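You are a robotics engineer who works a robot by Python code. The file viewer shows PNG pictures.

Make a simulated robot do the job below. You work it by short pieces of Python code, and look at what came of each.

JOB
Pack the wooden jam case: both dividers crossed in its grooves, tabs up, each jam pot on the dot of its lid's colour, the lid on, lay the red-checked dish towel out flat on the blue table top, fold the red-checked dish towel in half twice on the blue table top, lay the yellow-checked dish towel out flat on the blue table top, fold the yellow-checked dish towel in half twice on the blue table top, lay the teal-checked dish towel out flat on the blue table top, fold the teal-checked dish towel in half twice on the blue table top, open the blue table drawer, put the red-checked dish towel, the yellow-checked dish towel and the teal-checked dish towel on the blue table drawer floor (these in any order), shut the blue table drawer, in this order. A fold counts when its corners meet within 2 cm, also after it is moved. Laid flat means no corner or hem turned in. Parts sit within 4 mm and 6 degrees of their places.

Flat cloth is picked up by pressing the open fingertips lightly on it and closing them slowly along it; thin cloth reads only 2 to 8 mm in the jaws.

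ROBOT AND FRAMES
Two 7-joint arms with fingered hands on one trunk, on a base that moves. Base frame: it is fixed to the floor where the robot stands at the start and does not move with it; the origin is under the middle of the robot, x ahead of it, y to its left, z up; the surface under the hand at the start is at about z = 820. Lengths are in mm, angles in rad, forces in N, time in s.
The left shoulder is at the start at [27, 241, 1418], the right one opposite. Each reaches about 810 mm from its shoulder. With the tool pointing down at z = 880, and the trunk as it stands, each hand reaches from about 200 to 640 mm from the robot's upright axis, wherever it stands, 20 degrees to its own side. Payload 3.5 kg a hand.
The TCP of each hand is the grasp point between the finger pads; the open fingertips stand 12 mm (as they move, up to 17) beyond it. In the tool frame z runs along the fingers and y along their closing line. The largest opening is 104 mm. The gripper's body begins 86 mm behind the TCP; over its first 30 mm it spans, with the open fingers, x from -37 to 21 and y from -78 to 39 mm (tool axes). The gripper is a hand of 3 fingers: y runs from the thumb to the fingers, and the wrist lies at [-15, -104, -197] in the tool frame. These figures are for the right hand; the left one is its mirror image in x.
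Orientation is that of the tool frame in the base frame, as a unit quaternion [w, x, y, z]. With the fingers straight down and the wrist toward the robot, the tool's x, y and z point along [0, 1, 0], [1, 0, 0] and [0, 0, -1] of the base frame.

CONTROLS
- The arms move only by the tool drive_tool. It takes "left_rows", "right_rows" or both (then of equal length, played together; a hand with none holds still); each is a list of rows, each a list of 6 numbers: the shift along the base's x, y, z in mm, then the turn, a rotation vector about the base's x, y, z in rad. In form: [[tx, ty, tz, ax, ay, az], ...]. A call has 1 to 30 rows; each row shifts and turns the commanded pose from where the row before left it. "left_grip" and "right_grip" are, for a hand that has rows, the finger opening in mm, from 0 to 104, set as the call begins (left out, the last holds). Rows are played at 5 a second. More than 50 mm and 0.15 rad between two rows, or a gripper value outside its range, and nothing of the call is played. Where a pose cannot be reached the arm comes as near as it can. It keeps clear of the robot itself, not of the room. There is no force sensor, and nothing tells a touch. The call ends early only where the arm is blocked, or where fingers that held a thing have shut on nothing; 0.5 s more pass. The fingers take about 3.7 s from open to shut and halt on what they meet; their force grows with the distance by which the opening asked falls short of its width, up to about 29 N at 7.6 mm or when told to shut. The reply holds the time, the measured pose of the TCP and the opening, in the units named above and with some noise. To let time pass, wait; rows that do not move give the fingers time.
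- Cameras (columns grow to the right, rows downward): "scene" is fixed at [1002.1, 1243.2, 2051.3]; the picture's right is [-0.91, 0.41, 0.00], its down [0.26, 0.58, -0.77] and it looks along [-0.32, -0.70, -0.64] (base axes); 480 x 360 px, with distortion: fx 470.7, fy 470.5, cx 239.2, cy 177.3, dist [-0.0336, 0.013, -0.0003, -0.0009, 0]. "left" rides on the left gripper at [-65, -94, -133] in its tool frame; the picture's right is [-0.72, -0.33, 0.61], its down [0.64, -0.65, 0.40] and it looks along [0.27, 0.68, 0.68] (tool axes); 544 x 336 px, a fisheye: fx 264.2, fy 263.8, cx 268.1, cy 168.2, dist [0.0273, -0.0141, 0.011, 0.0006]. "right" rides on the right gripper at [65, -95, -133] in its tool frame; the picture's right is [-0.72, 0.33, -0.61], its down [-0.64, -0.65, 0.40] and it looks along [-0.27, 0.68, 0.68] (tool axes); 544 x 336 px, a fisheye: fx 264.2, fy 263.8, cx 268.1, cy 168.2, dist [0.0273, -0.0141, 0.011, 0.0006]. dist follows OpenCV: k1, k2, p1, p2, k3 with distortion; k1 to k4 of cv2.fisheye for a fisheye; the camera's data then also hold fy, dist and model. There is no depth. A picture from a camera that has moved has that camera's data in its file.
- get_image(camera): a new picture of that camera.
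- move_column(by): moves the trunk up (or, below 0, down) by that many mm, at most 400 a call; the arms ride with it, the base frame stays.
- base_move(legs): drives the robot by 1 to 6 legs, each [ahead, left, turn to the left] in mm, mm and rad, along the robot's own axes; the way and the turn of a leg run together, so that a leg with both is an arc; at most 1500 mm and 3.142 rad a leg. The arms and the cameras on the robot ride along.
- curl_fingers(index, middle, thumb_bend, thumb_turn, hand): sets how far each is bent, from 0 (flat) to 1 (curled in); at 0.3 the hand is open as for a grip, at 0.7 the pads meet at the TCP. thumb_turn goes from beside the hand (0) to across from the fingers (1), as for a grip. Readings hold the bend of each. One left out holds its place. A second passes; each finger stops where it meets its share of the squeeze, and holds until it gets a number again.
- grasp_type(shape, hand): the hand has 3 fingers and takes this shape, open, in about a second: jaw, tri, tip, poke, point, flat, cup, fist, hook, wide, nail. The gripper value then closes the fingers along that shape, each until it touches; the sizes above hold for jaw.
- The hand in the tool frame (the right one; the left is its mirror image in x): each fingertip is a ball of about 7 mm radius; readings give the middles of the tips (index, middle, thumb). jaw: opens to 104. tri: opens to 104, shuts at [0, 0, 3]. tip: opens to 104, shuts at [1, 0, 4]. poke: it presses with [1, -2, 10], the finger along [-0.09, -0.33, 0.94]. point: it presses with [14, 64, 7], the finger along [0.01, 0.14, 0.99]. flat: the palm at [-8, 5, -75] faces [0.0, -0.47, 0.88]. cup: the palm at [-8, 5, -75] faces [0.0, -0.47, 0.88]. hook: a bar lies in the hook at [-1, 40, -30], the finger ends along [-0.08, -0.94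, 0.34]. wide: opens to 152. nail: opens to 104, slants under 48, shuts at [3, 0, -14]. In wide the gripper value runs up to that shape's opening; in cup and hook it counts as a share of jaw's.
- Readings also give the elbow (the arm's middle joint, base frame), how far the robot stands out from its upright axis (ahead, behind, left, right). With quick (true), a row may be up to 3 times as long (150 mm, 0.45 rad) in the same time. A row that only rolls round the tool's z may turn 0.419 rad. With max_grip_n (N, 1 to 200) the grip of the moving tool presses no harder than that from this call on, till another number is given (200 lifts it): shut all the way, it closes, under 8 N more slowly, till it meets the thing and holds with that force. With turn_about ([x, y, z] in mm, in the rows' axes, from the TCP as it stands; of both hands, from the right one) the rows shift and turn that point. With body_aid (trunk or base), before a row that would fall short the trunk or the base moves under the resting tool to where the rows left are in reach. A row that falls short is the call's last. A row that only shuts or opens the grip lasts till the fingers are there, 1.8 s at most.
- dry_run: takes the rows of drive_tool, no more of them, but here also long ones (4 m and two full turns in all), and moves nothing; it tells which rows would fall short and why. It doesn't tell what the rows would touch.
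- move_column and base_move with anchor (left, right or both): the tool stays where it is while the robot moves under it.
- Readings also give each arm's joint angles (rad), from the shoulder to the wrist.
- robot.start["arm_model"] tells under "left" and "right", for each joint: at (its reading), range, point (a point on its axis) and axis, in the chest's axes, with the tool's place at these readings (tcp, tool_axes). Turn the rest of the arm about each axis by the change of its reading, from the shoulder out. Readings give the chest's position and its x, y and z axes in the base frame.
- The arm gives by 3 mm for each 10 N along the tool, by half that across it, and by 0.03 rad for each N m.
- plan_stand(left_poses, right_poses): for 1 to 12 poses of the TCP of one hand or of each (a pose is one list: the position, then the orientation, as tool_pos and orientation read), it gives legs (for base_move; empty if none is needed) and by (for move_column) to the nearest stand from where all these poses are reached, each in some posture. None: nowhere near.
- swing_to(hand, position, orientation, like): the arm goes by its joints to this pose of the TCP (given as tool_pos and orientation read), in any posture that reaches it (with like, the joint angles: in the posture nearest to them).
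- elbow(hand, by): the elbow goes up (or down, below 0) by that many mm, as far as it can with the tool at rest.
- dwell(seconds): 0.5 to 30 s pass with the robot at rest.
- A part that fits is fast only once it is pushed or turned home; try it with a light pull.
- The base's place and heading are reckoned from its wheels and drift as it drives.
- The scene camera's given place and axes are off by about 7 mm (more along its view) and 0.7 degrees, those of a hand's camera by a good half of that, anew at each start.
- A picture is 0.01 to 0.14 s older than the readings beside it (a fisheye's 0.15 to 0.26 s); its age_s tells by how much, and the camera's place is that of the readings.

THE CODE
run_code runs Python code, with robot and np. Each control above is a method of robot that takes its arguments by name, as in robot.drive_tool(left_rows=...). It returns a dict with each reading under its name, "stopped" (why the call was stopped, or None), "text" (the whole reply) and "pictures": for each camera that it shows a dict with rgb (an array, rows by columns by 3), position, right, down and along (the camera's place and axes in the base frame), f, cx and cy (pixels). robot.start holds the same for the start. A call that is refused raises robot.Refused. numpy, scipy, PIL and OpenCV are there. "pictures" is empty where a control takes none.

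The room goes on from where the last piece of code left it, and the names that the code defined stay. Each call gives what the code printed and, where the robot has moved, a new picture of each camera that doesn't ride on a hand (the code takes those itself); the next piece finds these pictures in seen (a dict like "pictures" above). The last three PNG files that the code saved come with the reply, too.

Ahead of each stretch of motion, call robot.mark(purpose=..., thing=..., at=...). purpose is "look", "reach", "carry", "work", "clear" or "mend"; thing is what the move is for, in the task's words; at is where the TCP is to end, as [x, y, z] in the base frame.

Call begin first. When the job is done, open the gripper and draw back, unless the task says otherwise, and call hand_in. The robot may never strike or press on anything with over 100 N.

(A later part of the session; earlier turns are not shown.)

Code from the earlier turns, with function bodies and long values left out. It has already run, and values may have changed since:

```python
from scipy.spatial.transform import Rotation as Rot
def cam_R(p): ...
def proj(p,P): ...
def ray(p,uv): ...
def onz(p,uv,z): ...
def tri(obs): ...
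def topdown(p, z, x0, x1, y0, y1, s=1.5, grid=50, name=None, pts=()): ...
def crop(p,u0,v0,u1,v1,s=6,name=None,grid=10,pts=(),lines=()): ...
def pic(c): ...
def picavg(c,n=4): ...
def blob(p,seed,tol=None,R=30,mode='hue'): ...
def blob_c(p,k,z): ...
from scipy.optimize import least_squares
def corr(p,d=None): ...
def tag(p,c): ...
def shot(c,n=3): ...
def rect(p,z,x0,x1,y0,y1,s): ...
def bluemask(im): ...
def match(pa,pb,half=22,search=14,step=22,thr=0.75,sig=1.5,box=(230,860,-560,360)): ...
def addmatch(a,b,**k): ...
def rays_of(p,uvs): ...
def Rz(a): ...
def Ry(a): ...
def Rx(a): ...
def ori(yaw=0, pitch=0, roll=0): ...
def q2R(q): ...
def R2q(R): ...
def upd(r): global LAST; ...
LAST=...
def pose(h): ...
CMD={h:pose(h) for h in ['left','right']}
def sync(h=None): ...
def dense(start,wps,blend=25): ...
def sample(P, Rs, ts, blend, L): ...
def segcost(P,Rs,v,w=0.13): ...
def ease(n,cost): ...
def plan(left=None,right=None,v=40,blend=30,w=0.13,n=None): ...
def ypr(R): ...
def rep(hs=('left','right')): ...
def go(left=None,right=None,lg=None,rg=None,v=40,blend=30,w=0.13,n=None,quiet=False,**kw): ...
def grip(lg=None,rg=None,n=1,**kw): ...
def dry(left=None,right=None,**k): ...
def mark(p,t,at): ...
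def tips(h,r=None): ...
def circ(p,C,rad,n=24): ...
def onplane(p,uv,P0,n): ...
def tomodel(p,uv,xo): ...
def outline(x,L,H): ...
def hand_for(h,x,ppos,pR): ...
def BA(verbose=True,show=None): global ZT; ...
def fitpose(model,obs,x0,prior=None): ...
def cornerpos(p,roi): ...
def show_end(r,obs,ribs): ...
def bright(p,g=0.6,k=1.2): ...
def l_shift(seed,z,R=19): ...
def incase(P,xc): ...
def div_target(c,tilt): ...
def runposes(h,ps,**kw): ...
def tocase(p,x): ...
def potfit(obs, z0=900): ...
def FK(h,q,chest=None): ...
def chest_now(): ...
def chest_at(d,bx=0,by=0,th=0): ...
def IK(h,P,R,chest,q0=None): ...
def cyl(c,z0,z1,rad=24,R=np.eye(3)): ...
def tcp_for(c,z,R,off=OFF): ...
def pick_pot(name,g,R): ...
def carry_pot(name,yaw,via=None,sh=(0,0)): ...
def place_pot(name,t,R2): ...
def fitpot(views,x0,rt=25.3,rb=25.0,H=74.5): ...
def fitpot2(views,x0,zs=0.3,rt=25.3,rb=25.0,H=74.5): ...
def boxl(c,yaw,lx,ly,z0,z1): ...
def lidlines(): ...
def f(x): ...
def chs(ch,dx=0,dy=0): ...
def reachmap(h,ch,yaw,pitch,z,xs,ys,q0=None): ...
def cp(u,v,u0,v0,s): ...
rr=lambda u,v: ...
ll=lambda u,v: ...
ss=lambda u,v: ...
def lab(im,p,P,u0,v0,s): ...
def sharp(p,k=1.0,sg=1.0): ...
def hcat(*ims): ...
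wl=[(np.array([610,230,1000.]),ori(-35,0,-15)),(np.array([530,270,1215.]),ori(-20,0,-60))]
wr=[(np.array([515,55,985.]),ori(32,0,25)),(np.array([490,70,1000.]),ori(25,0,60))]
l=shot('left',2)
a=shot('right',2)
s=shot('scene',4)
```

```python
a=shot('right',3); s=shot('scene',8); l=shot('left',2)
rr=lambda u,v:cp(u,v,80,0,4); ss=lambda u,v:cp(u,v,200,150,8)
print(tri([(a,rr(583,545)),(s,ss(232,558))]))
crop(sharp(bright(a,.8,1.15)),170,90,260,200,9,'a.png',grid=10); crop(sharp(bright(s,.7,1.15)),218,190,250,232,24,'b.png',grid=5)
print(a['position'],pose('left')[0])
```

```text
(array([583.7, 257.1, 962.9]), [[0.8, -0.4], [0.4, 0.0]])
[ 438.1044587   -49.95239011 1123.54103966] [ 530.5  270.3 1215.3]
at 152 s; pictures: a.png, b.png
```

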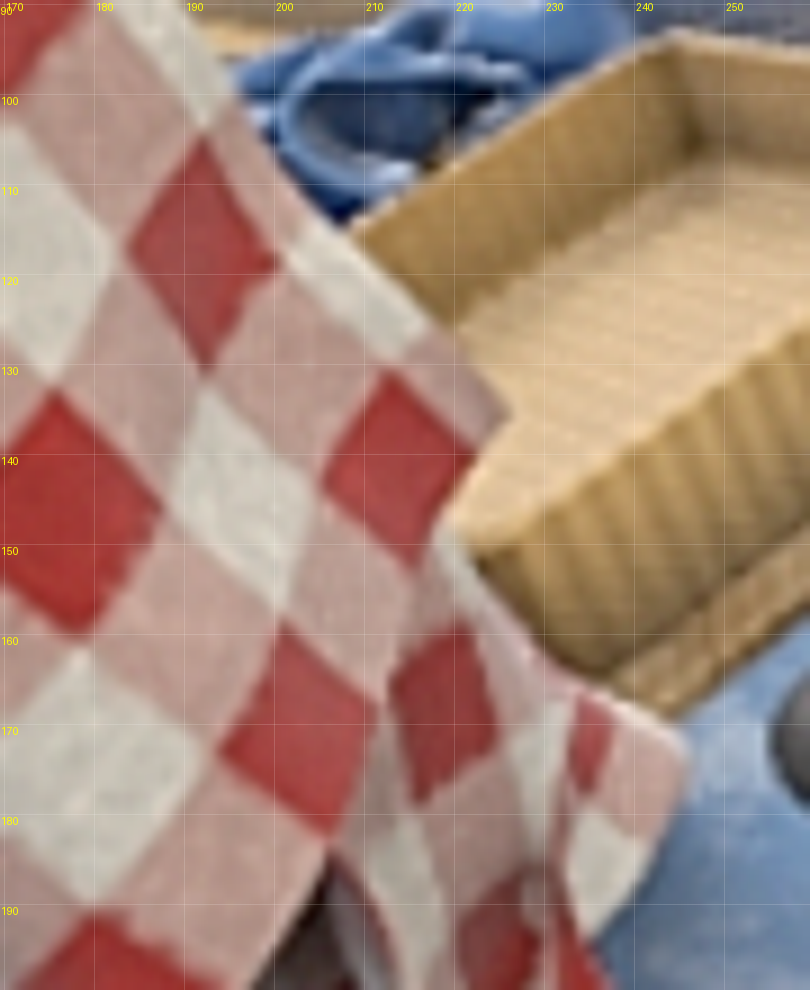

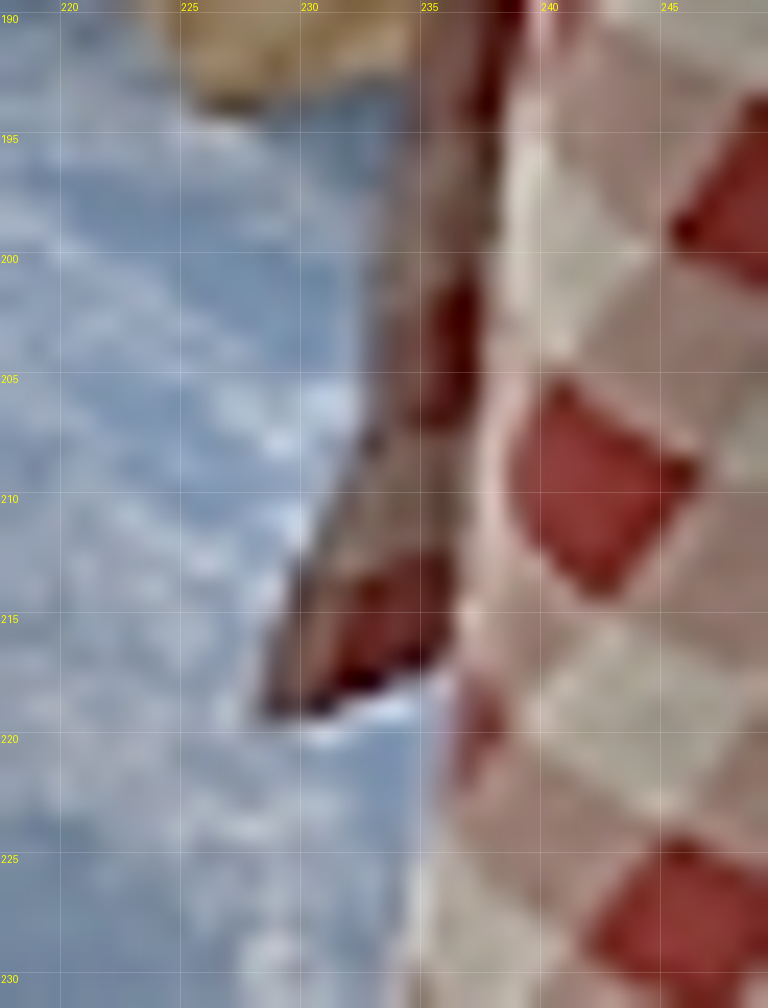

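```python
W={'00':((226.3,135.3),(228.3,219.3)),'0a':((222.3,140.2),(230.8,218.7)),'1a':((213,130.3),(232,213.6)),'1b':((205,143),(236,212.2)),'0b':((215.3,152.3),(236.2,217)),'2a':((201,118.7),(235,207.3)),'3a':((192.3,104),(235.7,201.5))}
W3={k:tri([(a,v[0]),(s,v[1])]) for k,v in W.items()}
for k,v in W3.items(): print(k,v)
Q=np.array([W3[k][0] for k in ['00','0a','1a','1b','0b']]); n=np.linalg.svd(Q-Q.mean(0))[2][2]; print(n)
```

```text
00 (array([584.8, 256.8, 962.7]), [[0.5, -0.3], [0.2, 0.0]])
0a (array([575.5, 255.8, 960.8]), [[0.5, -0.3], [0.2, -0.0]])
1a (array([570.1, 255.4, 981.7]), [[1.0, -0.5], [0.5, -0.0]])
1b (array([551.3, 249.8, 975.7]), [[2.3, -1.1], [1.0, -0.1]])
0b (array([554.8, 250.7, 955.4]), [[-0.1, 0.0], [-0.0, 0.0]])
2a (array([ 560.4,  255.1, 1005.9]), [[0.1, -0.1], [0.1, -0.0]])
3a (array([ 557.9,  254.1, 1029.6]), [[-0.1, 0.1], [-0.1, 0.0]])
[-0.22023592  0.97481148 -0.03519534]
at 152 s; pictures: none, as the robot has not moved
```

```python
X=onz(a,rr(662,968),819); print(X,np.linalg.norm(X-[530,272,1204]))
crop(sharp(bright(a,.7,1.15)),170,140,260,255,9,'a.png',grid=10,lines=[[X,X+[0,0,100]]])
# body of the towel behind the flap: silhouette rays from the scene
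for uv in [(236.8,217),(237.3,208),(235.3,228)]:
    print([onz(s,uv,z).round() for z in (950,975,1000,1025)])
ch=chest_now()
for yaw,roll in ((58,90),(58,75),(70,75),(80,60),(50,80)):
    print(yaw,roll,IK('right',np.array([570,255,976.]),ori(yaw,0,roll),ch)[:2])
```

```text
[515.61348671 218.97399393 819.        ] 388.90066737403805
[array([551., 247., 950.]), array([561., 269., 975.]), array([ 571.,  292., 1000.]), array([ 581.,  315., 1025.])]
[array([531., 208., 950.]), array([542., 232., 975.]), array([ 553.,  255., 1000.]), array([ 563.,  279., 1025.])]
[array([576., 290., 950.]), array([586., 312., 975.]), array([ 595.,  334., 1000.]), array([ 605.,  356., 1025.])]
58 90 (array([ 1.48523074, -0.09932724, -1.14012113,  0.19771004,  2.61629788,
       -1.55597966, -0.19982504]), np.float64(24.826436207531916))
58 75 (array([ 1.58489048, -0.10454426, -1.31559875,  0.19776103,  2.61823852,
       -1.52888425, -0.3033942 ]), np.float64(16.046473447013234))
70 75 (array([ 1.61086214, -0.1160836 , -1.4281307 ,  0.19767426,  2.69875829,
       -1.60979111, -0.34406072]), np.float64(45.49101394172935))
80 60 (array([ 1.70387967, -0.1557496 , -1.49377701,  0.19764391,  2.58122847,
       -1.64461741, -0.52914707]), np.float64(54.35925979201758))
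50 80 (array([ 1.49552603, -0.05256994, -1.05885872,  0.31515702,  2.43318965,
       -1.44362638, -0.20715069]), np.float64(0.020528722993017556))
at 152 s; pictures: a.png
```

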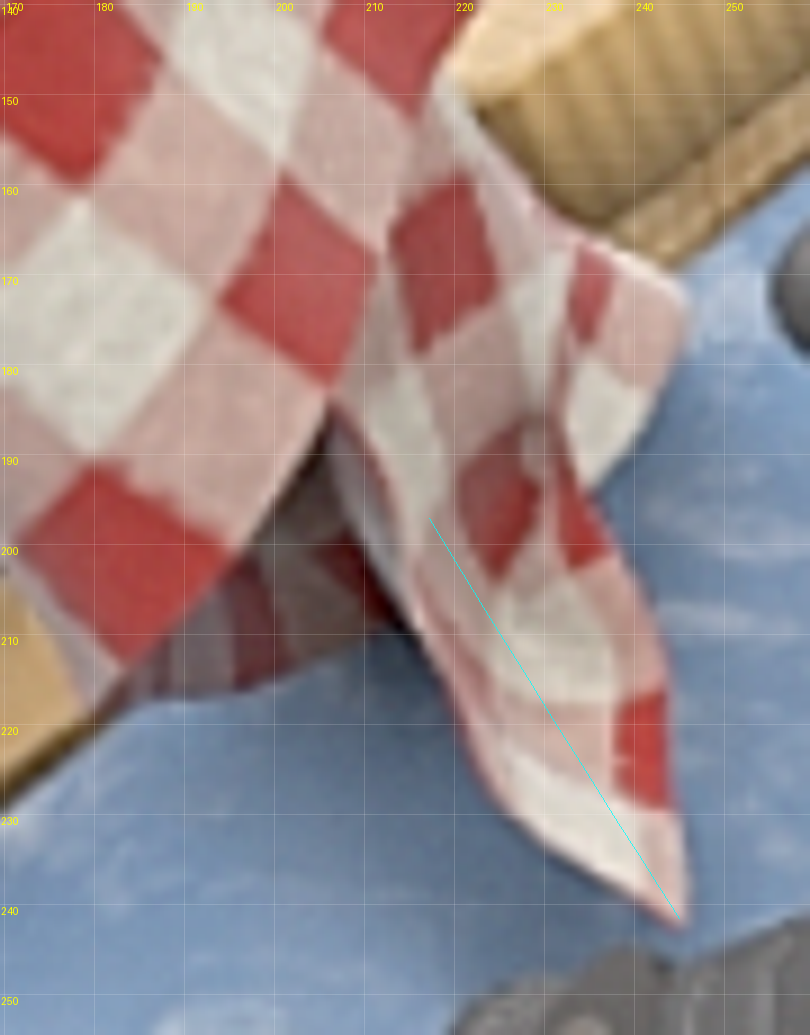

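```python
Rr=ori(38,0,75); pr=np.array([505,160,1043.])-105*Rr[:,2]
wl=[(np.array([480,200,1280.]),ori(-55,0,-60))]; wr=[(pr,Rr)]
r=dry(left=wl,right=wr,v=18,w=0.08)
if 'every row' in r['text']:
    mark('carry','red-checked dish towel',wl[-1][0])
    go(left=wl,right=wr,v=18,w=0.08,rg=56)
```

```text
10 every row is in reach
left fingertips at the last pose, as now bent (base frame): [[475.0, 195.0, 1284.0], [482.0, 201.0, 1269.0], [478.0, 201.0, 1277.0]]
right fingertips at the last pose, as now bent (base frame): [[593.0, 107.0, 1075.0], [596.0, 103.0, 1059.0], [536.0, 59.0, 1070.0]]
t 154.2 rows 10 stopped None
left [ 480.5  200.4 1280.2] [-54.9  -0.2 -60. ] w 0.0 err [0.5 0.4 0.2] [0.2 0.1 0.1] q [1.86, 0.18, -0.52, 0.99, 1.98, -1.73, 0.57] elb [389.0, 462.0, 1163.0]
right [ 567.6   80.2 1070. ] [38.2  0.2 74.8] w 55.6 err [ 0.2  0.1 -0.2] [ 0.  -0.3  0.2] q [1.51, 0.66, -1.08, 1.16, 2.5, -1.22, 0.14] elb [344.0, -224.0, 1059.0]
at 154 s; pictures: scene
```

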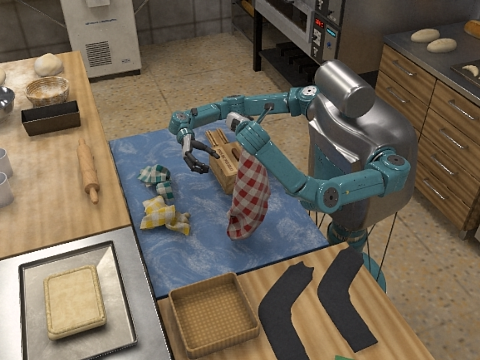

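```python
a=shot('right',2); s=shot('scene',6); l=shot('left',2)
crop(sharp(bright(a,.8,1.15)),0,0,544,336,2,'a.png',grid=0); crop(sharp(bright(s,.7,1.15)),190,110,300,270,7,'b.png',grid=10); crop(l,0,0,544,336,2,'c.png',grid=0)
```

```text
at 157 s; pictures: a.png, b.png, c.png
```

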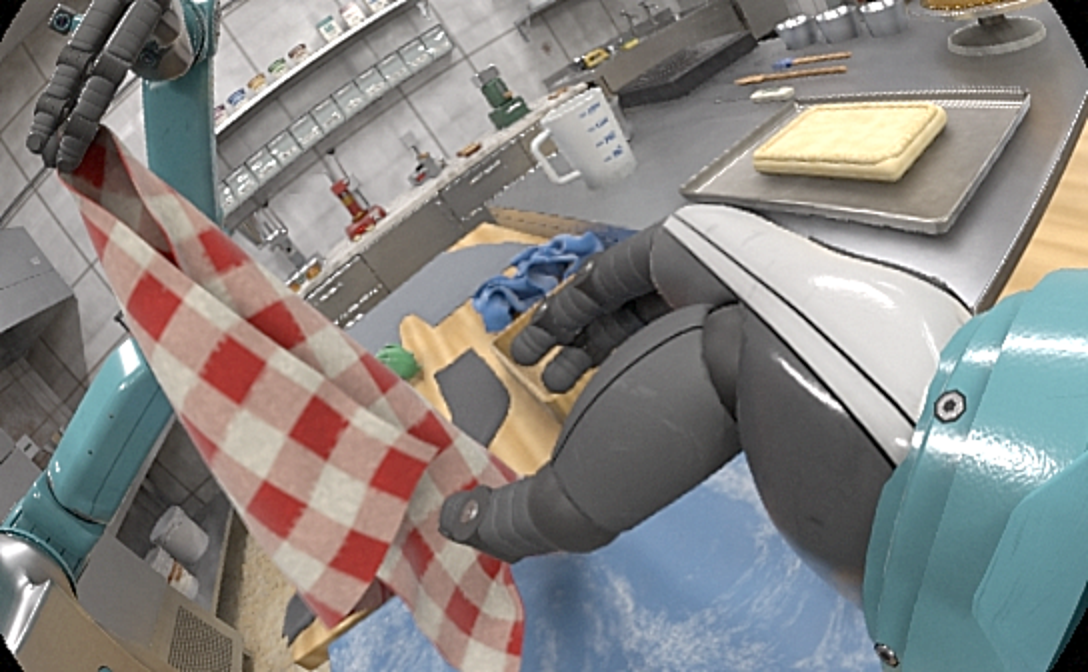

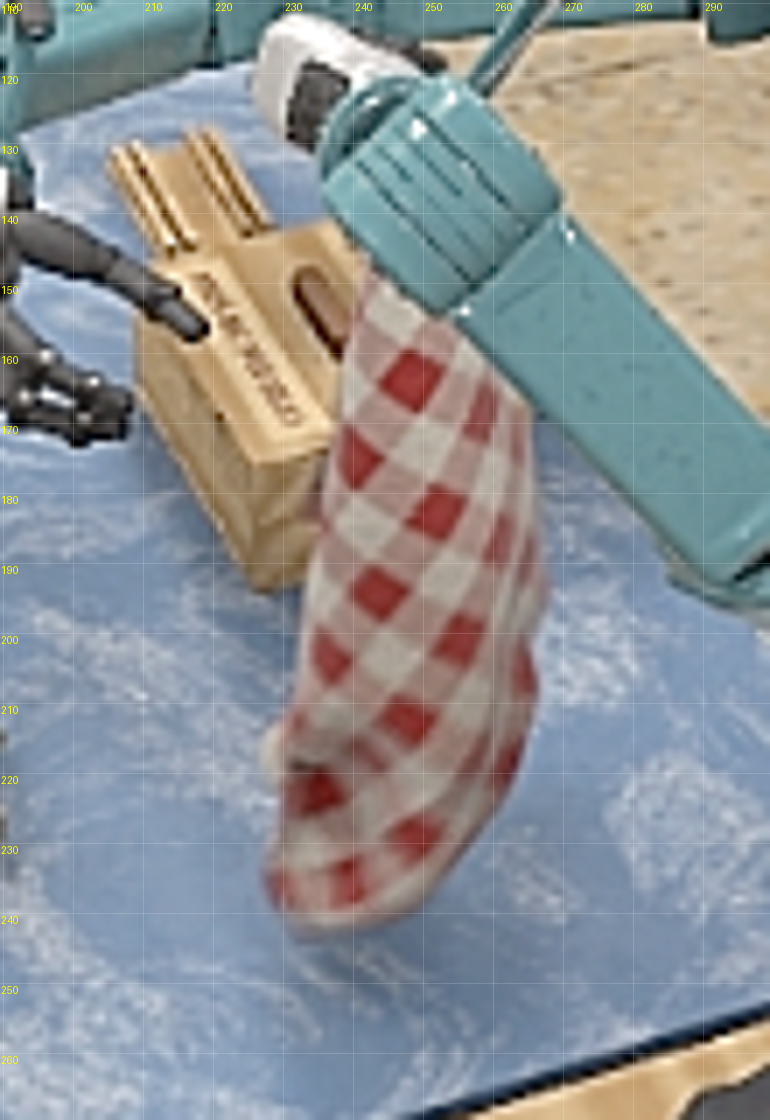

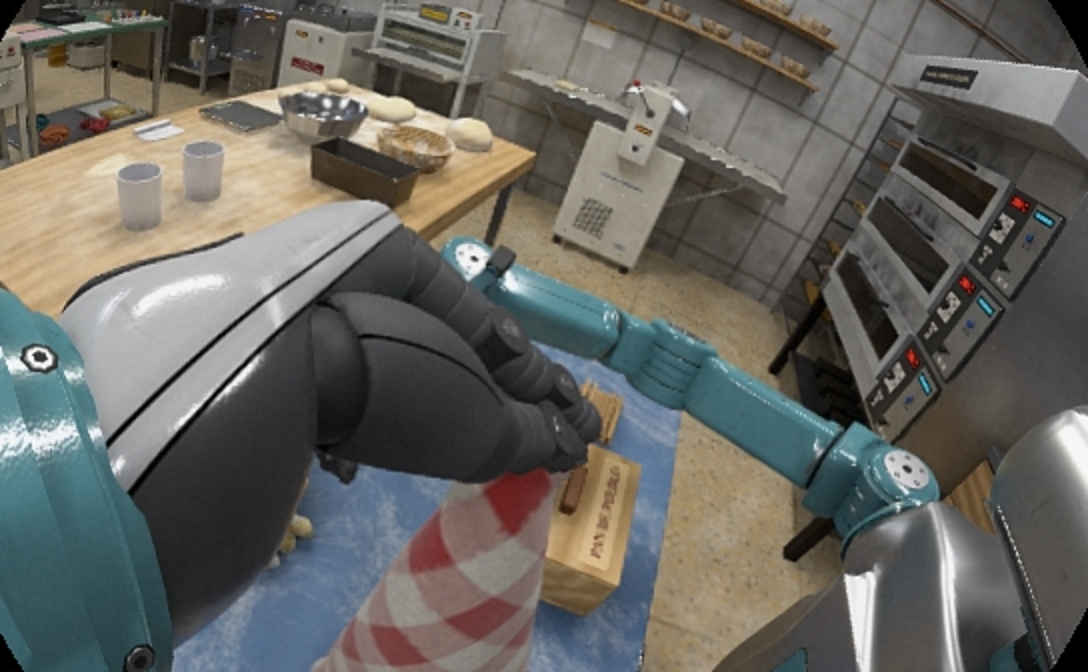

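```python
a=shot('right',2); a2=shot('right',2); s=shot('scene',6)
print(np.abs(a['rgb'].astype(int)-a2['rgb'])[180:300,120:230].mean())
crop(sharp(bright(a2,.8,1.15)),125,170,245,305,8,'a.png',grid=10); crop(sharp(bright(s,.7,1.15)),222,160,252,200,24,'b.png',grid=5)
```

```text
6.472525252525252
at 157 s; pictures: a.png, b.png
```

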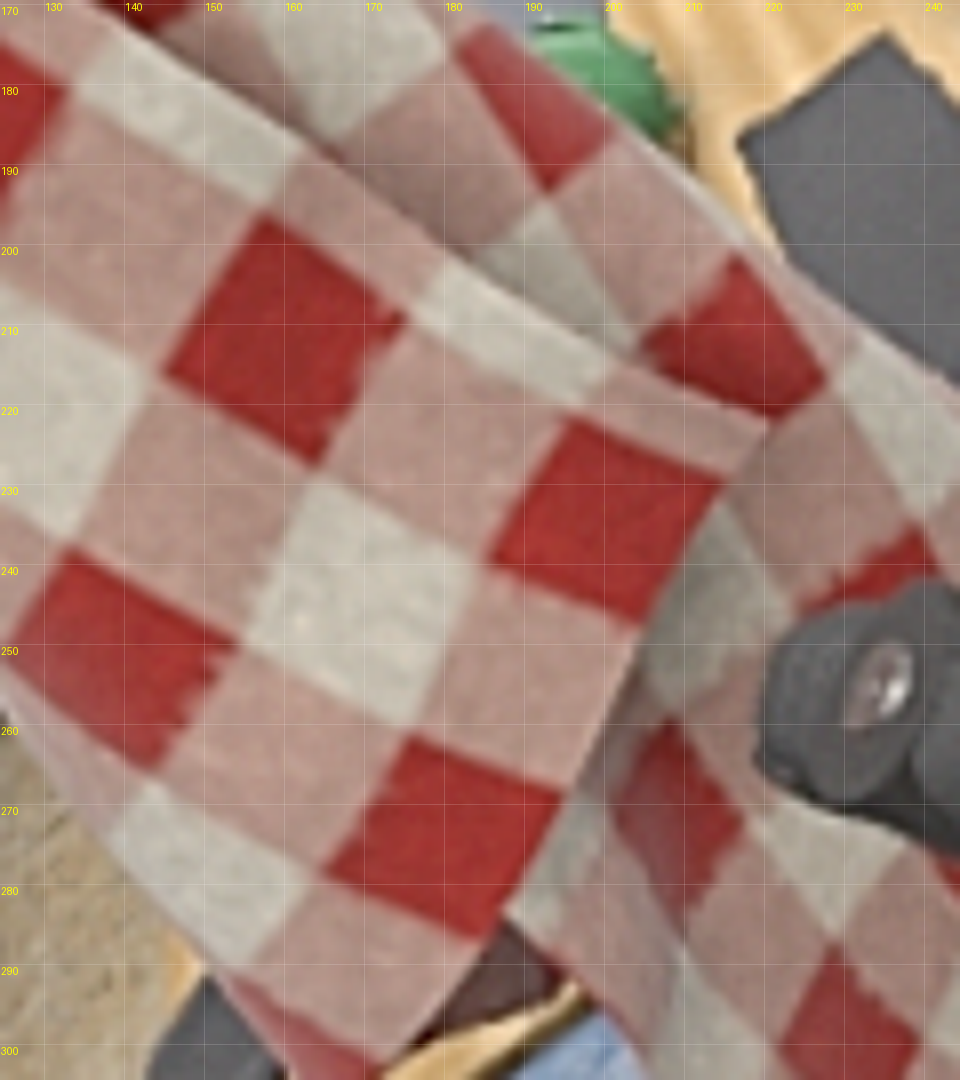

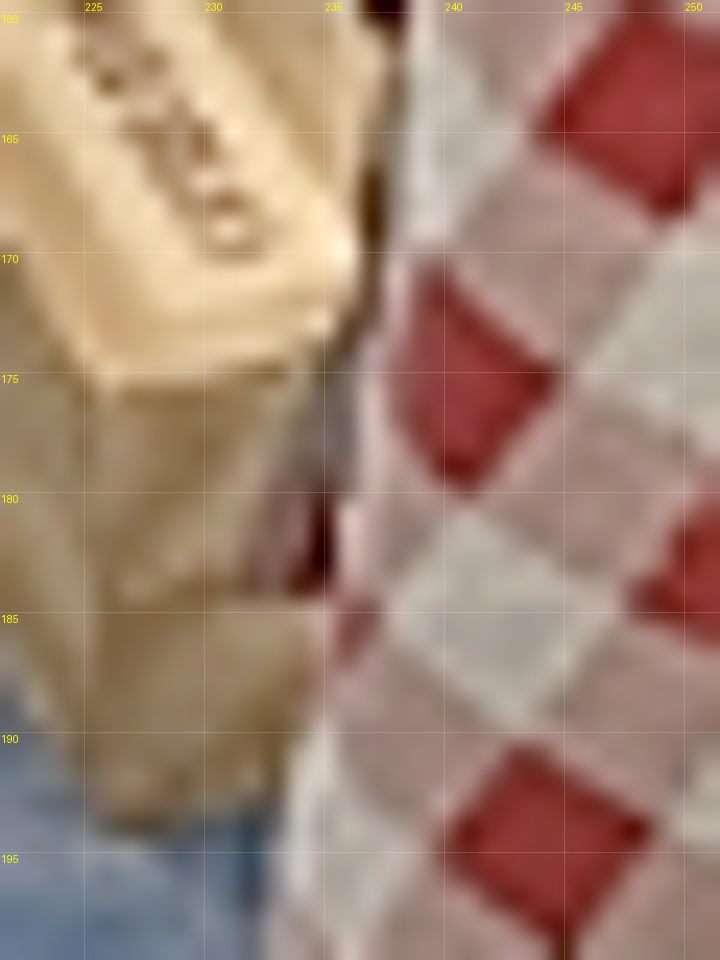

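```python
a=a2
print(tri([(a,(221,222.3)),(s,(231.2,184.2))]), tri([(a,(215.2,229.8)),(s,(233.7,184.2))]))
def pnp(p,st,uv,X0,R0,ck=None):
    st=np.c_[np.array(st,float),np.zeros(len(st))]; uv=np.array(uv,float)
    def f(x):
        R=Rot.from_rotvec(x[3:6]).as_matrix()@R0; return (proj(p,x[:3]+st@R.T)-uv).ravel()
    r=least_squares(f,np.r_[X0,0,0,0],x_scale=[1,1,1,.01,.01,.01]); R=Rot.from_rotvec(r.x[3:]).as_matrix()@R0
    print('res',np.abs(r.fun).max().round(2),'org',r.x[:3].round(1),'s',R[:,0].round(2),'t',R[:,1].round(2),'n',R[:,2].round(2)); return r.x[:3],R
k=24.5;t0=10
st=[(0,0),(0,t0),(25,t0),(25,0),(25,t0+k),(0,t0+k),(25+k,t0),(25+k,t0+k),(0,t0+2*k),(25,t0+2*k),(25+k,t0+2*k)]
uv=[(221,222.3),(215.2,229.8),(195.5,221.3),(201,214.5),(185.5,239.7),(204.7,248),(175.7,209.3),(164,228),(195,268.8),(175.7,261),(154.3,250.3)]
s0=np.array([-.2,.1,1]);s0/=np.linalg.norm(s0);t_=np.array([-.9,.4,-.2]);t_-=s0*(t_@s0);t_/=np.linalg.norm(t_)
X,Rf=pnp(a,st,uv,[516,157,1028],np.c_[s0,t_,np.cross(s0,t_)]); print(np.linalg.norm(X-[480,200,1269]))
```

```text
(array([ 537. ,  173.1, 1031.8]), [[0.5, -0.2], [0.2, -0.1]]) (array([ 527.5,  173.4, 1029.1]), [[1.1, -0.4], [0.3, -0.2]])
res 2.34 org [ 534.6  183.  1027.2] s [-0.31  0.08  0.95] t [-0.94 -0.18 -0.29] n [ 0.14 -0.98  0.13]
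248.49567245742196
at 157 s; pictures: none, as the robot has not moved
```

```python
Rr=ori(64,0,78); Gp=np.array([519,173.5,1044.])-3.5*Rr[:,2]
wr=[(Gp-55*Rr[:,2],Rr),(Gp,Rr)]
r=dry(right=wr,v=24,blend=25)
if 'every row' in r['text']:
    mark('reach','red-checked dish towel',Gp)
    go(right=wr,v=24,blend=25,rg=48)
    a=shot('right',2); s=shot('scene',4)
    crop(sharp(bright(a,.8,1.15)),130,110,350,320,5,'a.png',grid=10,pts=[pose('right')[0]+3.5*Rr[:,2],[537,173,1032]]); crop(sharp(bright(s,.7,1.15)),200,140,270,220,12,'b.png',grid=10)
```

```text
8 right hand would fall short: row 4, 5 (row 4: the arm is stretched; short by 8.0 mm and 0.052 rad; another posture of the arm reaches the last pose; with body_aid the robot looks for a place from which the rows are in reach)
right fingertips at the last pose, as now bent (base frame): [[533.0, 206.0, 1050.0], [536.0, 204.0, 1033.0], [503.0, 141.0, 1044.0]]
at 157 s; pictures: scene
```

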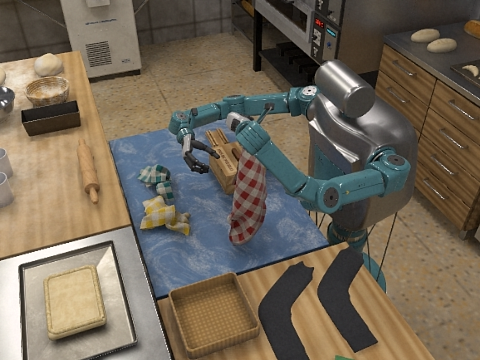

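```python
Rr=ori(60,0,76); Gp=np.array([519,173.5,1044.])-3.5*Rr[:,2]
wr=[(Gp+[36,-17,8],ori(53,0,76)),(Gp,Rr)]
r=dry(right=wr,v=24,blend=20)
if 'every row' in r['text']:
    mark('reach','red-checked dish towel',Gp)
    go(right=wr,v=24,blend=20,rg=48)
    a=shot('right',2); s=shot('scene',4)
    crop(sharp(bright(a,.8,1.15)),130,110,350,320,5,'a.png',grid=10,pts=[pose('right')[0]+3.5*Rr[:,2],[537,173,1032]]); crop(sharp(bright(s,.7,1.15)),200,140,270,220,12,'b.png',grid=10)
```

```text
7 every row is in reach
right fingertips at the last pose, as now bent (base frame): [[535.0, 205.0, 1050.0], [538.0, 203.0, 1033.0], [501.0, 142.0, 1044.0]]
t 159.0 rows 7 stopped None
right [ 521.4  171.8 1045. ] [60.1 -0.1 76. ] w 47.7 err [-0.5 -0.   0.2] [-0.1  0.1  0.1] q [1.5, 0.3, -1.04, 0.9, 2.44, -1.5, 0.03] elb [382.0, -125.0, 1047.0]
at 160 s; pictures: scene, a.png, b.png
```

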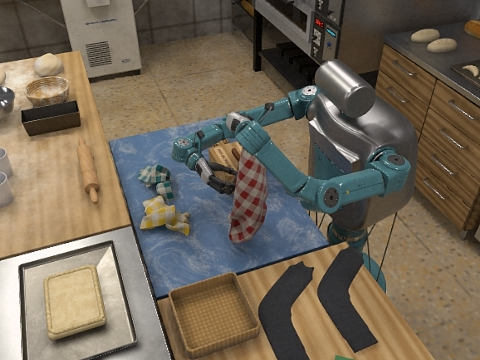

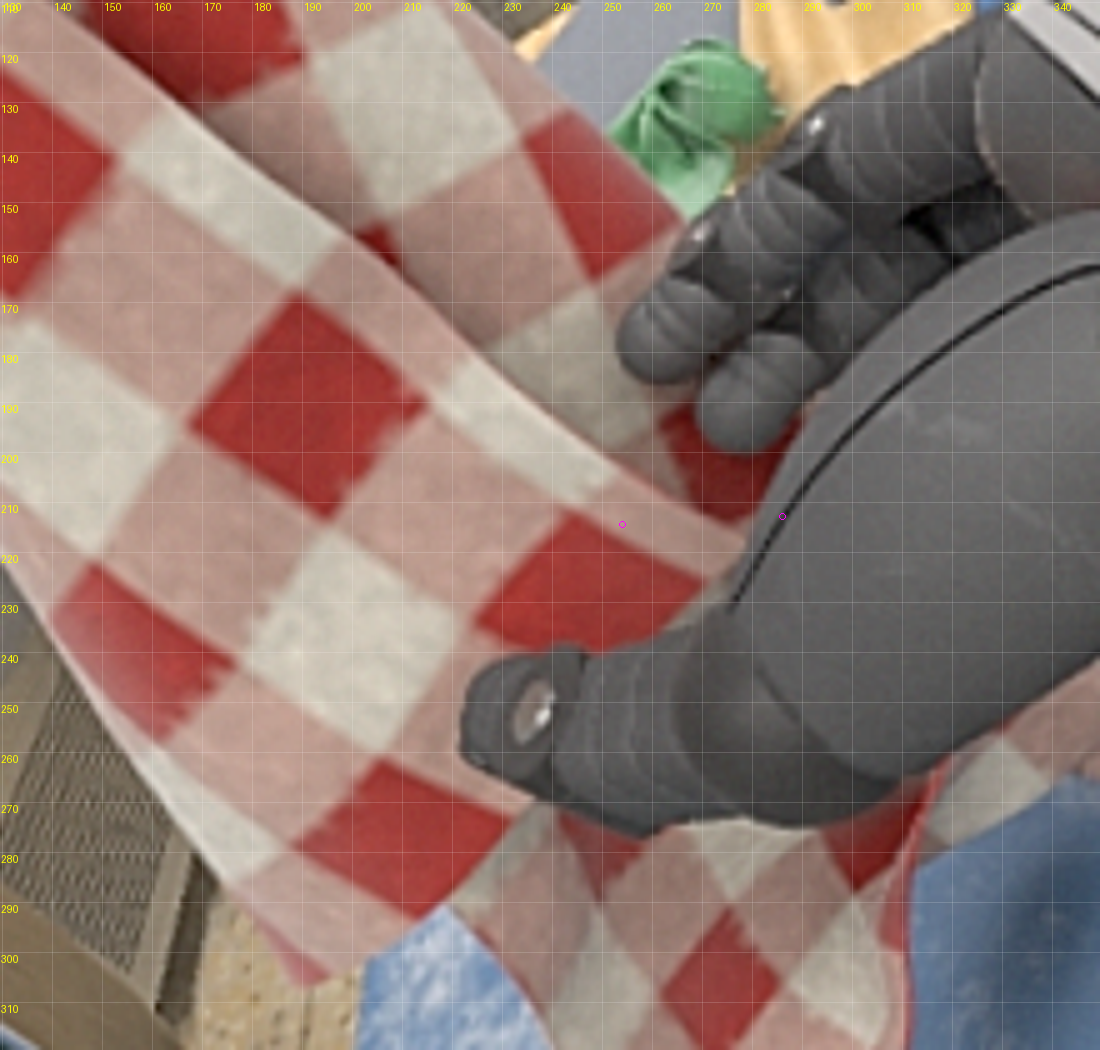

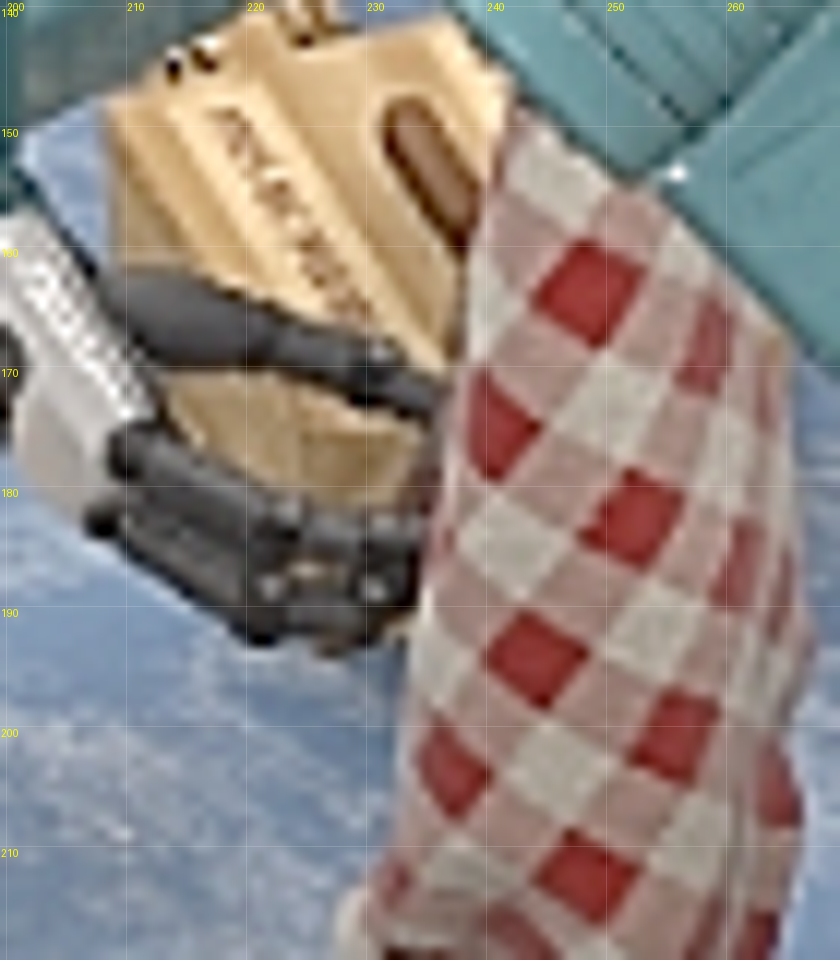

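```python
pp,RR=pose('right')
for u1,u2 in (((221,222.3),(278.3,218.3)),((215.2,229.8),(271.5,226)),((195.5,221.3),(243.5,211.5)),((185.5,239.7),(224,234)),((201,214.5),(253,204.5))):
    X,e=tri([(a2,u1),(a,u2)]); print(X,e,(RR.T@(X-pp)).round(1))
```

```text
[ 537.3  152.7 1044.8] [[-1.9, -0.2], [2.9, 0.8]] [ -5.8  -8.6 -22.6]
[ 527.9  159.2 1038.2] [[-0.8, -0.1], [1.1, 0.3]] [-9.5 -7.7 -9.9]
[ 520.5  158.1 1059.6] [[-0.4, -0.1], [0.5, 0.3]] [ 12.7 -12.4  -9.4]
[ 500.6  156.8 1052.8] [[-0.7, -0.3], [1.0, 0.6]] [ 10.1 -23.4   8.4]
[ 529.6  154.  1063. ] [[-0.3, -0.1], [0.4, 0.2]] [ 13.6 -11.4 -19.9]
at 160 s; pictures: none, as the robot has not moved
```

```python
for k in (23.5,24.5):
    t0=9.5
    st=[(0,0),(0,t0),(k,t0),(k,0),(k,t0+k),(2*k,t0),(2*k,t0+k),(k,t0+2*k),(2*k,t0+2*k),(0,t0+2*k)]
    uv=[(278.3,218.3),(271.5,226),(243.5,211.5),(253,204.5),(224,234),(215.5,190.5),(195.5,214.3),(205.5,261),(177.3,242.5),(232.5,273.5)]
    X,Rf2=pnp(a,st,uv,[537,173,1032],Rf)
    print([ (RR.T@(X+Rf2@[s_,t_,0]-pp)).round(1) for s_,t_ in ((0,0),(18,15),(k,t0))])
```

```text
res 4.54 org [ 530.6  172.9 1031.1] s [-0.29  0.11  0.95] t [-0.94 -0.23 -0.26] n [ 0.19 -0.97  0.17]
[array([-15.3,   5.6,  -3.9]), array([ 1.4, -5.3,  8.5]), array([ 7.3, -1.9,  4.8])]
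res 4.29 org [ 528.7  178.7 1026.6] s [-0.29  0.11  0.95] t [-0.94 -0.23 -0.26] n [ 0.19 -0.97  0.17]
[array([-18.5,   9.7,   1.6]), array([-1.8, -1.3, 13.9]), array([ 5.1,  2. , 10.3])]
at 160 s; pictures: none, as the robot has not moved
```

```python
Gp2=Gp+5*Rr[:,2]+2*Rr[:,0]
mark('reach','red-checked dish towel',Gp2)
runposes('right',[(Gp2,Rr)]+[(Gp2,Rr)]*7,right_grip=0,max_grip_n=200)
print(LAST['right_fingertips'])
a=shot('right',2); s=shot('scene',4)
crop(sharp(bright(a,.8,1.15)),130,110,350,320,5,'a.png',grid=10); crop(sharp(bright(s,.7,1.15)),200,140,270,220,12,'b.png',grid=10)
```

```text
t 161.7 None
right [ 517.1  174.7 1045.6] [60. -0. 76.] w 3.4 err [-0.2  0.2  0. ] [-0.  0.  0.] q [1.49, 0.31, -1.04, 0.94, 2.44, -1.48, 0.05] elb [381.0, -128.0, 1044.0]
[[5.7, 8.3, 4.1], [-11.4, 10.0, 3.6], [-0.7, -8.5, 2.2]]
at 163 s; pictures: scene, a.png, b.png
```

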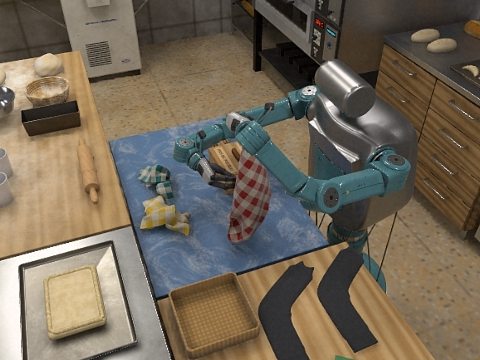

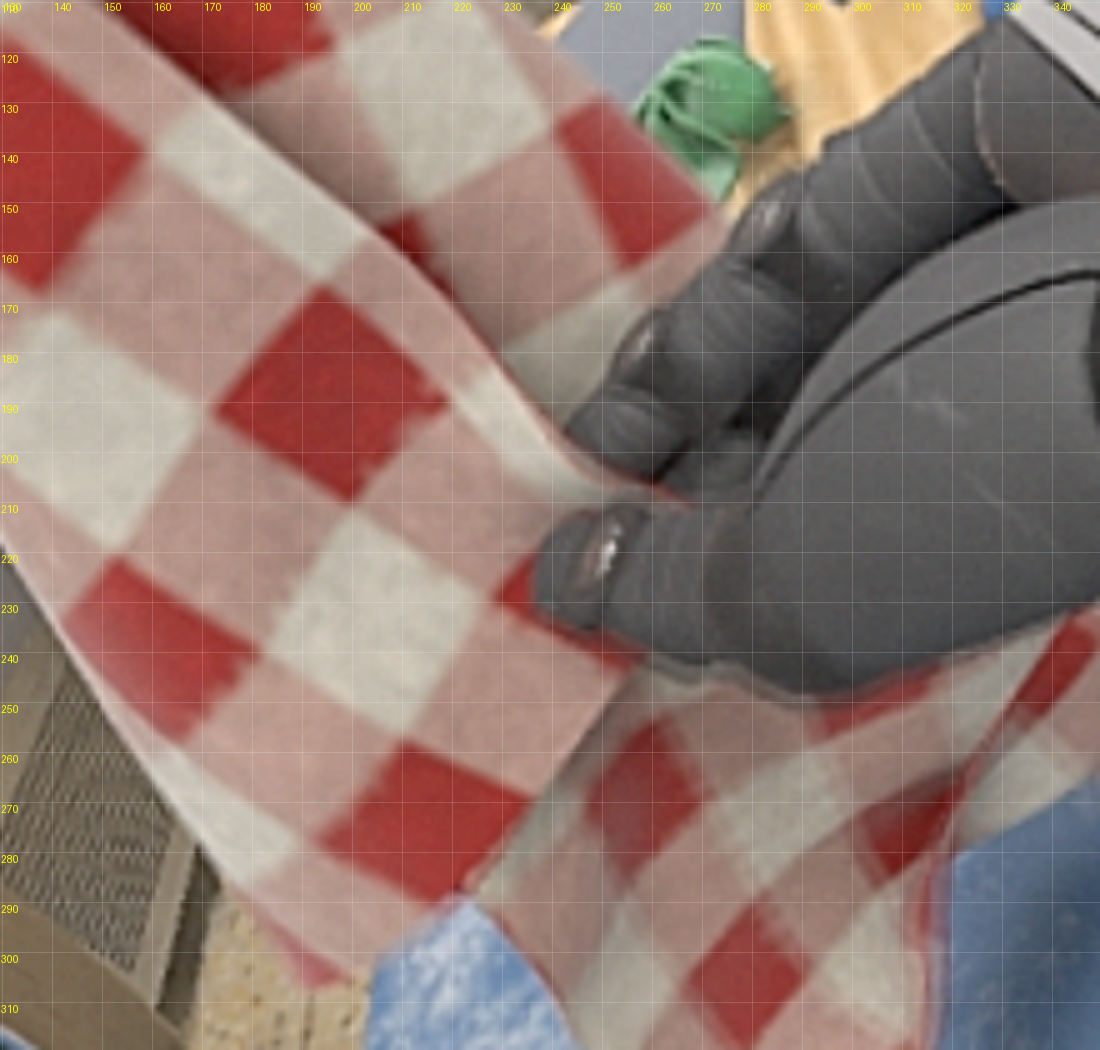

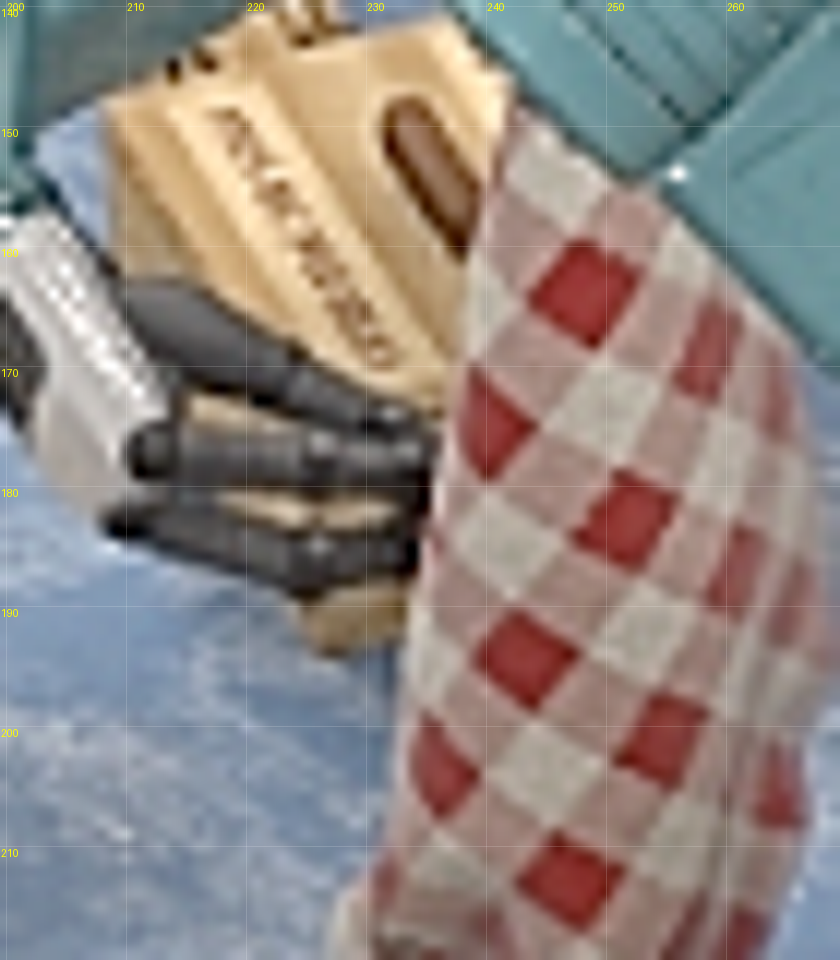

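```python
def chestd(d,bx=-2.4,by=178.2):
    x=np.interp(d,[0,200,300,400,500],[7.1,42.5,75.1,115,160]); pit=np.interp(d,[0,200,300,400,500],[1.1,6.8,12,18,25])
    return np.array([bx+x,by,1418.-d]),Ry(pit)
def ikerr(h,P,R,ch):
    best=1e9
    for q in ([1.0,0.6,-0.4,1.8,0.8,-1.4,0.2],[1.8,0.58,-1.5,2.4,1.0,-1.7,1.8],[1.5,0.3,-1.0,0.9,2.4,-1.5,0.0]):
        best=min(best,IK(h,np.array(P,float),R,ch,q)[1])
        if best<1: break
    return int(best)
for d in (100,150,200,250):
    ch=chestd(d)
    print(d,'near L',[ikerr('left',[295,335,830],ori(y),ch) for y in (0,-30,-60,-90)],'near R',[ikerr('right',[295,115,830],ori(y),ch) for y in (0,30,60,90)],
      'far L',[ikerr('left',[635,335,830],ori(y),ch) for y in (20,0,-30,-60)],'far R',[ikerr('right',[635,115,830],ori(y),ch) for y in (-20,0,30,60)],
      'top',ikerr('left',[650,335,1210],ori(-10,0,-50),ch),ikerr('right',[650,115,1210],ori(10,0,50),ch),ikerr('right',[650,115,1210],ori(10,20,25),ch))
r=robot.dry_run(left_rows=[[0]*6]); print(r['text']); print(LAST['right_gripper_width'])
```

```text
100 near L [0, 0, 0, 0] near R [0, 0, 0, 0] far L [0, 0, 2, 31] far R [15, 6, 11, 35] top 0 0 0
150 near L [0, 0, 0, 0] near R [0, 0, 0, 0] far L [0, 0, 0, 8] far R [0, 0, 0, 12] top 0 0 0
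200 near L [3, 0, 0, 0] near R [0, 0, 0, 0] far L [0, 0, 0, 0] far R [0, 0, 0, 0] top 0 0 0
250 near L [45, 42, 12, 0] near R [1, 17, 2, 0] far L [0, 0, 0, 0] far R [0, 0, 0, 0] top 0 0 0
every row is in reach
left fingertips at the last pose, as now bent (base frame): [[475.0, 195.0, 1284.0], [481.0, 201.0, 1268.0], [479.0, 200.0, 1277.0]]
3.4
at 166 s; pictures: scene
```

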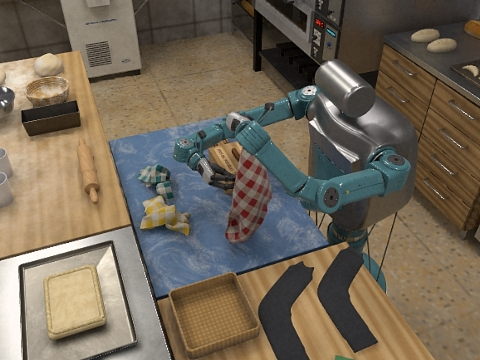

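```python
mark('work','red-checked dish towel',[600,335,1235])
r=upd(robot.move_column(by=100,anchor='both')); print(r['stopped'],r['t'],r['chest position']); rep(); sync()
print(LAST['right_fingertips'],LAST['left_fingertips'])
from scipy.spatial.transform import Slerp
def slerp(Ra,Rb,t): return Slerp([0,1],Rot.from_matrix([Ra,Rb]))(t).as_matrix()
def spread(L1,R1,Lp,Rp,n=6,slack=12):
    (l0,Rl0),(r0,Rr0)=CMD['left'],CMD['right']
    v0=l0-r0; v1=np.array(L1,float)-R1; m0=(l0+r0)/2; m1=(np.array(L1,float)+R1)/2
    d0,d1=np.linalg.norm(v0),np.linalg.norm(v1); ax=np.cross(v0,v1); an=np.arccos(v0@v1/d0/d1); ax/=np.linalg.norm(ax)
    wl=[];wr=[]
    for t in np.linspace(0,1,n+1)[1:]:
        v=Rot.from_rotvec(ax*an*t).apply(v0/d0)*(d0+(d1-d0)*t-slack*np.sin(np.pi*t)); m=m0+(m1-m0)*t
        wl.append((m+v/2,slerp(Rl0,Lp,t))); wr.append((m-v/2,slerp(Rr0,Rp,t)))
    return wl,wr
print(np.linalg.norm(CMD['left'][0]-CMD['right'][0]))
wl,wr=spread([600,338,1235],[600,112,1235],ori(-15,0,-55),ori(12,0,35))
r=dry(left=wl,right=wr,v=26,w=0.1)
```

```text
None 167.3 [47.1, 180.0, 1197.6]
left [ 480.8  200.4 1279.8] [-54.8  -0.  -60.1] w 0.0 err [ 0.8  0.4 -0.2] [0.  0.1 0.2] q [1.61, 0.22, -0.56, 1.06, 1.94, -1.68, 0.44] elb [365.0, 471.0, 1190.0]
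right [ 516.5  174.8 1045.3] [60. -0. 76.] w 0.0 err [-0.8  0.3 -0.3] [-0.  0.  0.] q [1.41, 0.1, -1.09, 0.43, 2.41, -1.66, -0.26] elb [361.0, -65.0, 1119.0]
[[7.5, 0.6, 4.2], [-10.2, 7.1, 5.9], [-1.8, 0.1, 1.7]] [[-6.8, 1.0, 4.2], [10.3, -0.3, 5.0], [1.9, -0.8, 3.1]]
238.57933690912967
13 every row is in reach
left fingertips at the last pose, as now bent (base frame): [[599.0, 330.0, 1239.0], [600.0, 340.0, 1224.0], [598.0, 337.0, 1232.0]]
right fingertips at the last pose, as now bent (base frame): [[600.0, 120.0, 1236.0], [608.0, 108.0, 1225.0], [601.0, 111.0, 1233.0]]
at 168 s; pictures: scene
```

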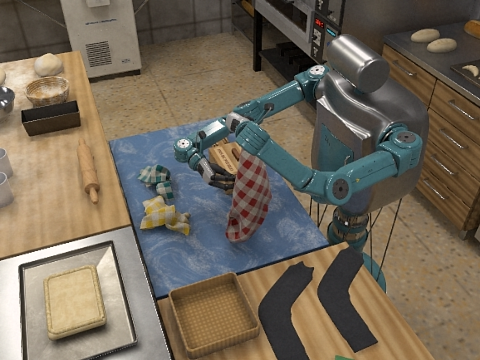

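```python
go(left=wl,right=wr,v=26,w=0.1)
```

```text
t 172.4 rows 13 stopped None
left [ 600.1  337.9 1235.4] [-15.2   0.  -54.9] w 0.0 err [ 0.1 -0.1  0.4] [ 0.1 -0.  -0.2] q [1.49, 0.56, -0.53, 1.21, 1.63, -1.42, 0.6] elb [328.0, 569.0, 1163.0]
right [ 600.2  112.7 1235.2] [11.9 -0.1 35.2] w 0.0 err [0.2 0.7 0.2] [ 0.2  0.1 -0.1] q [1.99, 0.56, -1.37, 1.3, 1.77, -1.11, 0.81] elb [327.1, -196.0, 1276.0]
at 172 s; pictures: scene
```

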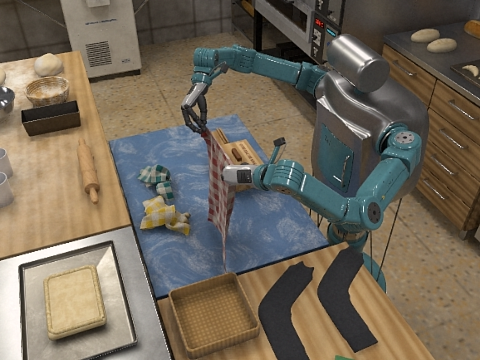

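```python
a=shot('right',2); s=shot('scene',4); l=shot('left',2)
crop(sharp(bright(a,.8,1.15)),0,0,544,336,2,'a.png',grid=0); crop(sharp(bright(s,.7,1.15)),150,100,280,270,7,'b.png',grid=10); crop(sharp(bright(l,.8,1.15)),0,0,544,336,2,'c.png',grid=0)
```

```text
at 175 s; pictures: a.png, b.png, c.png
```

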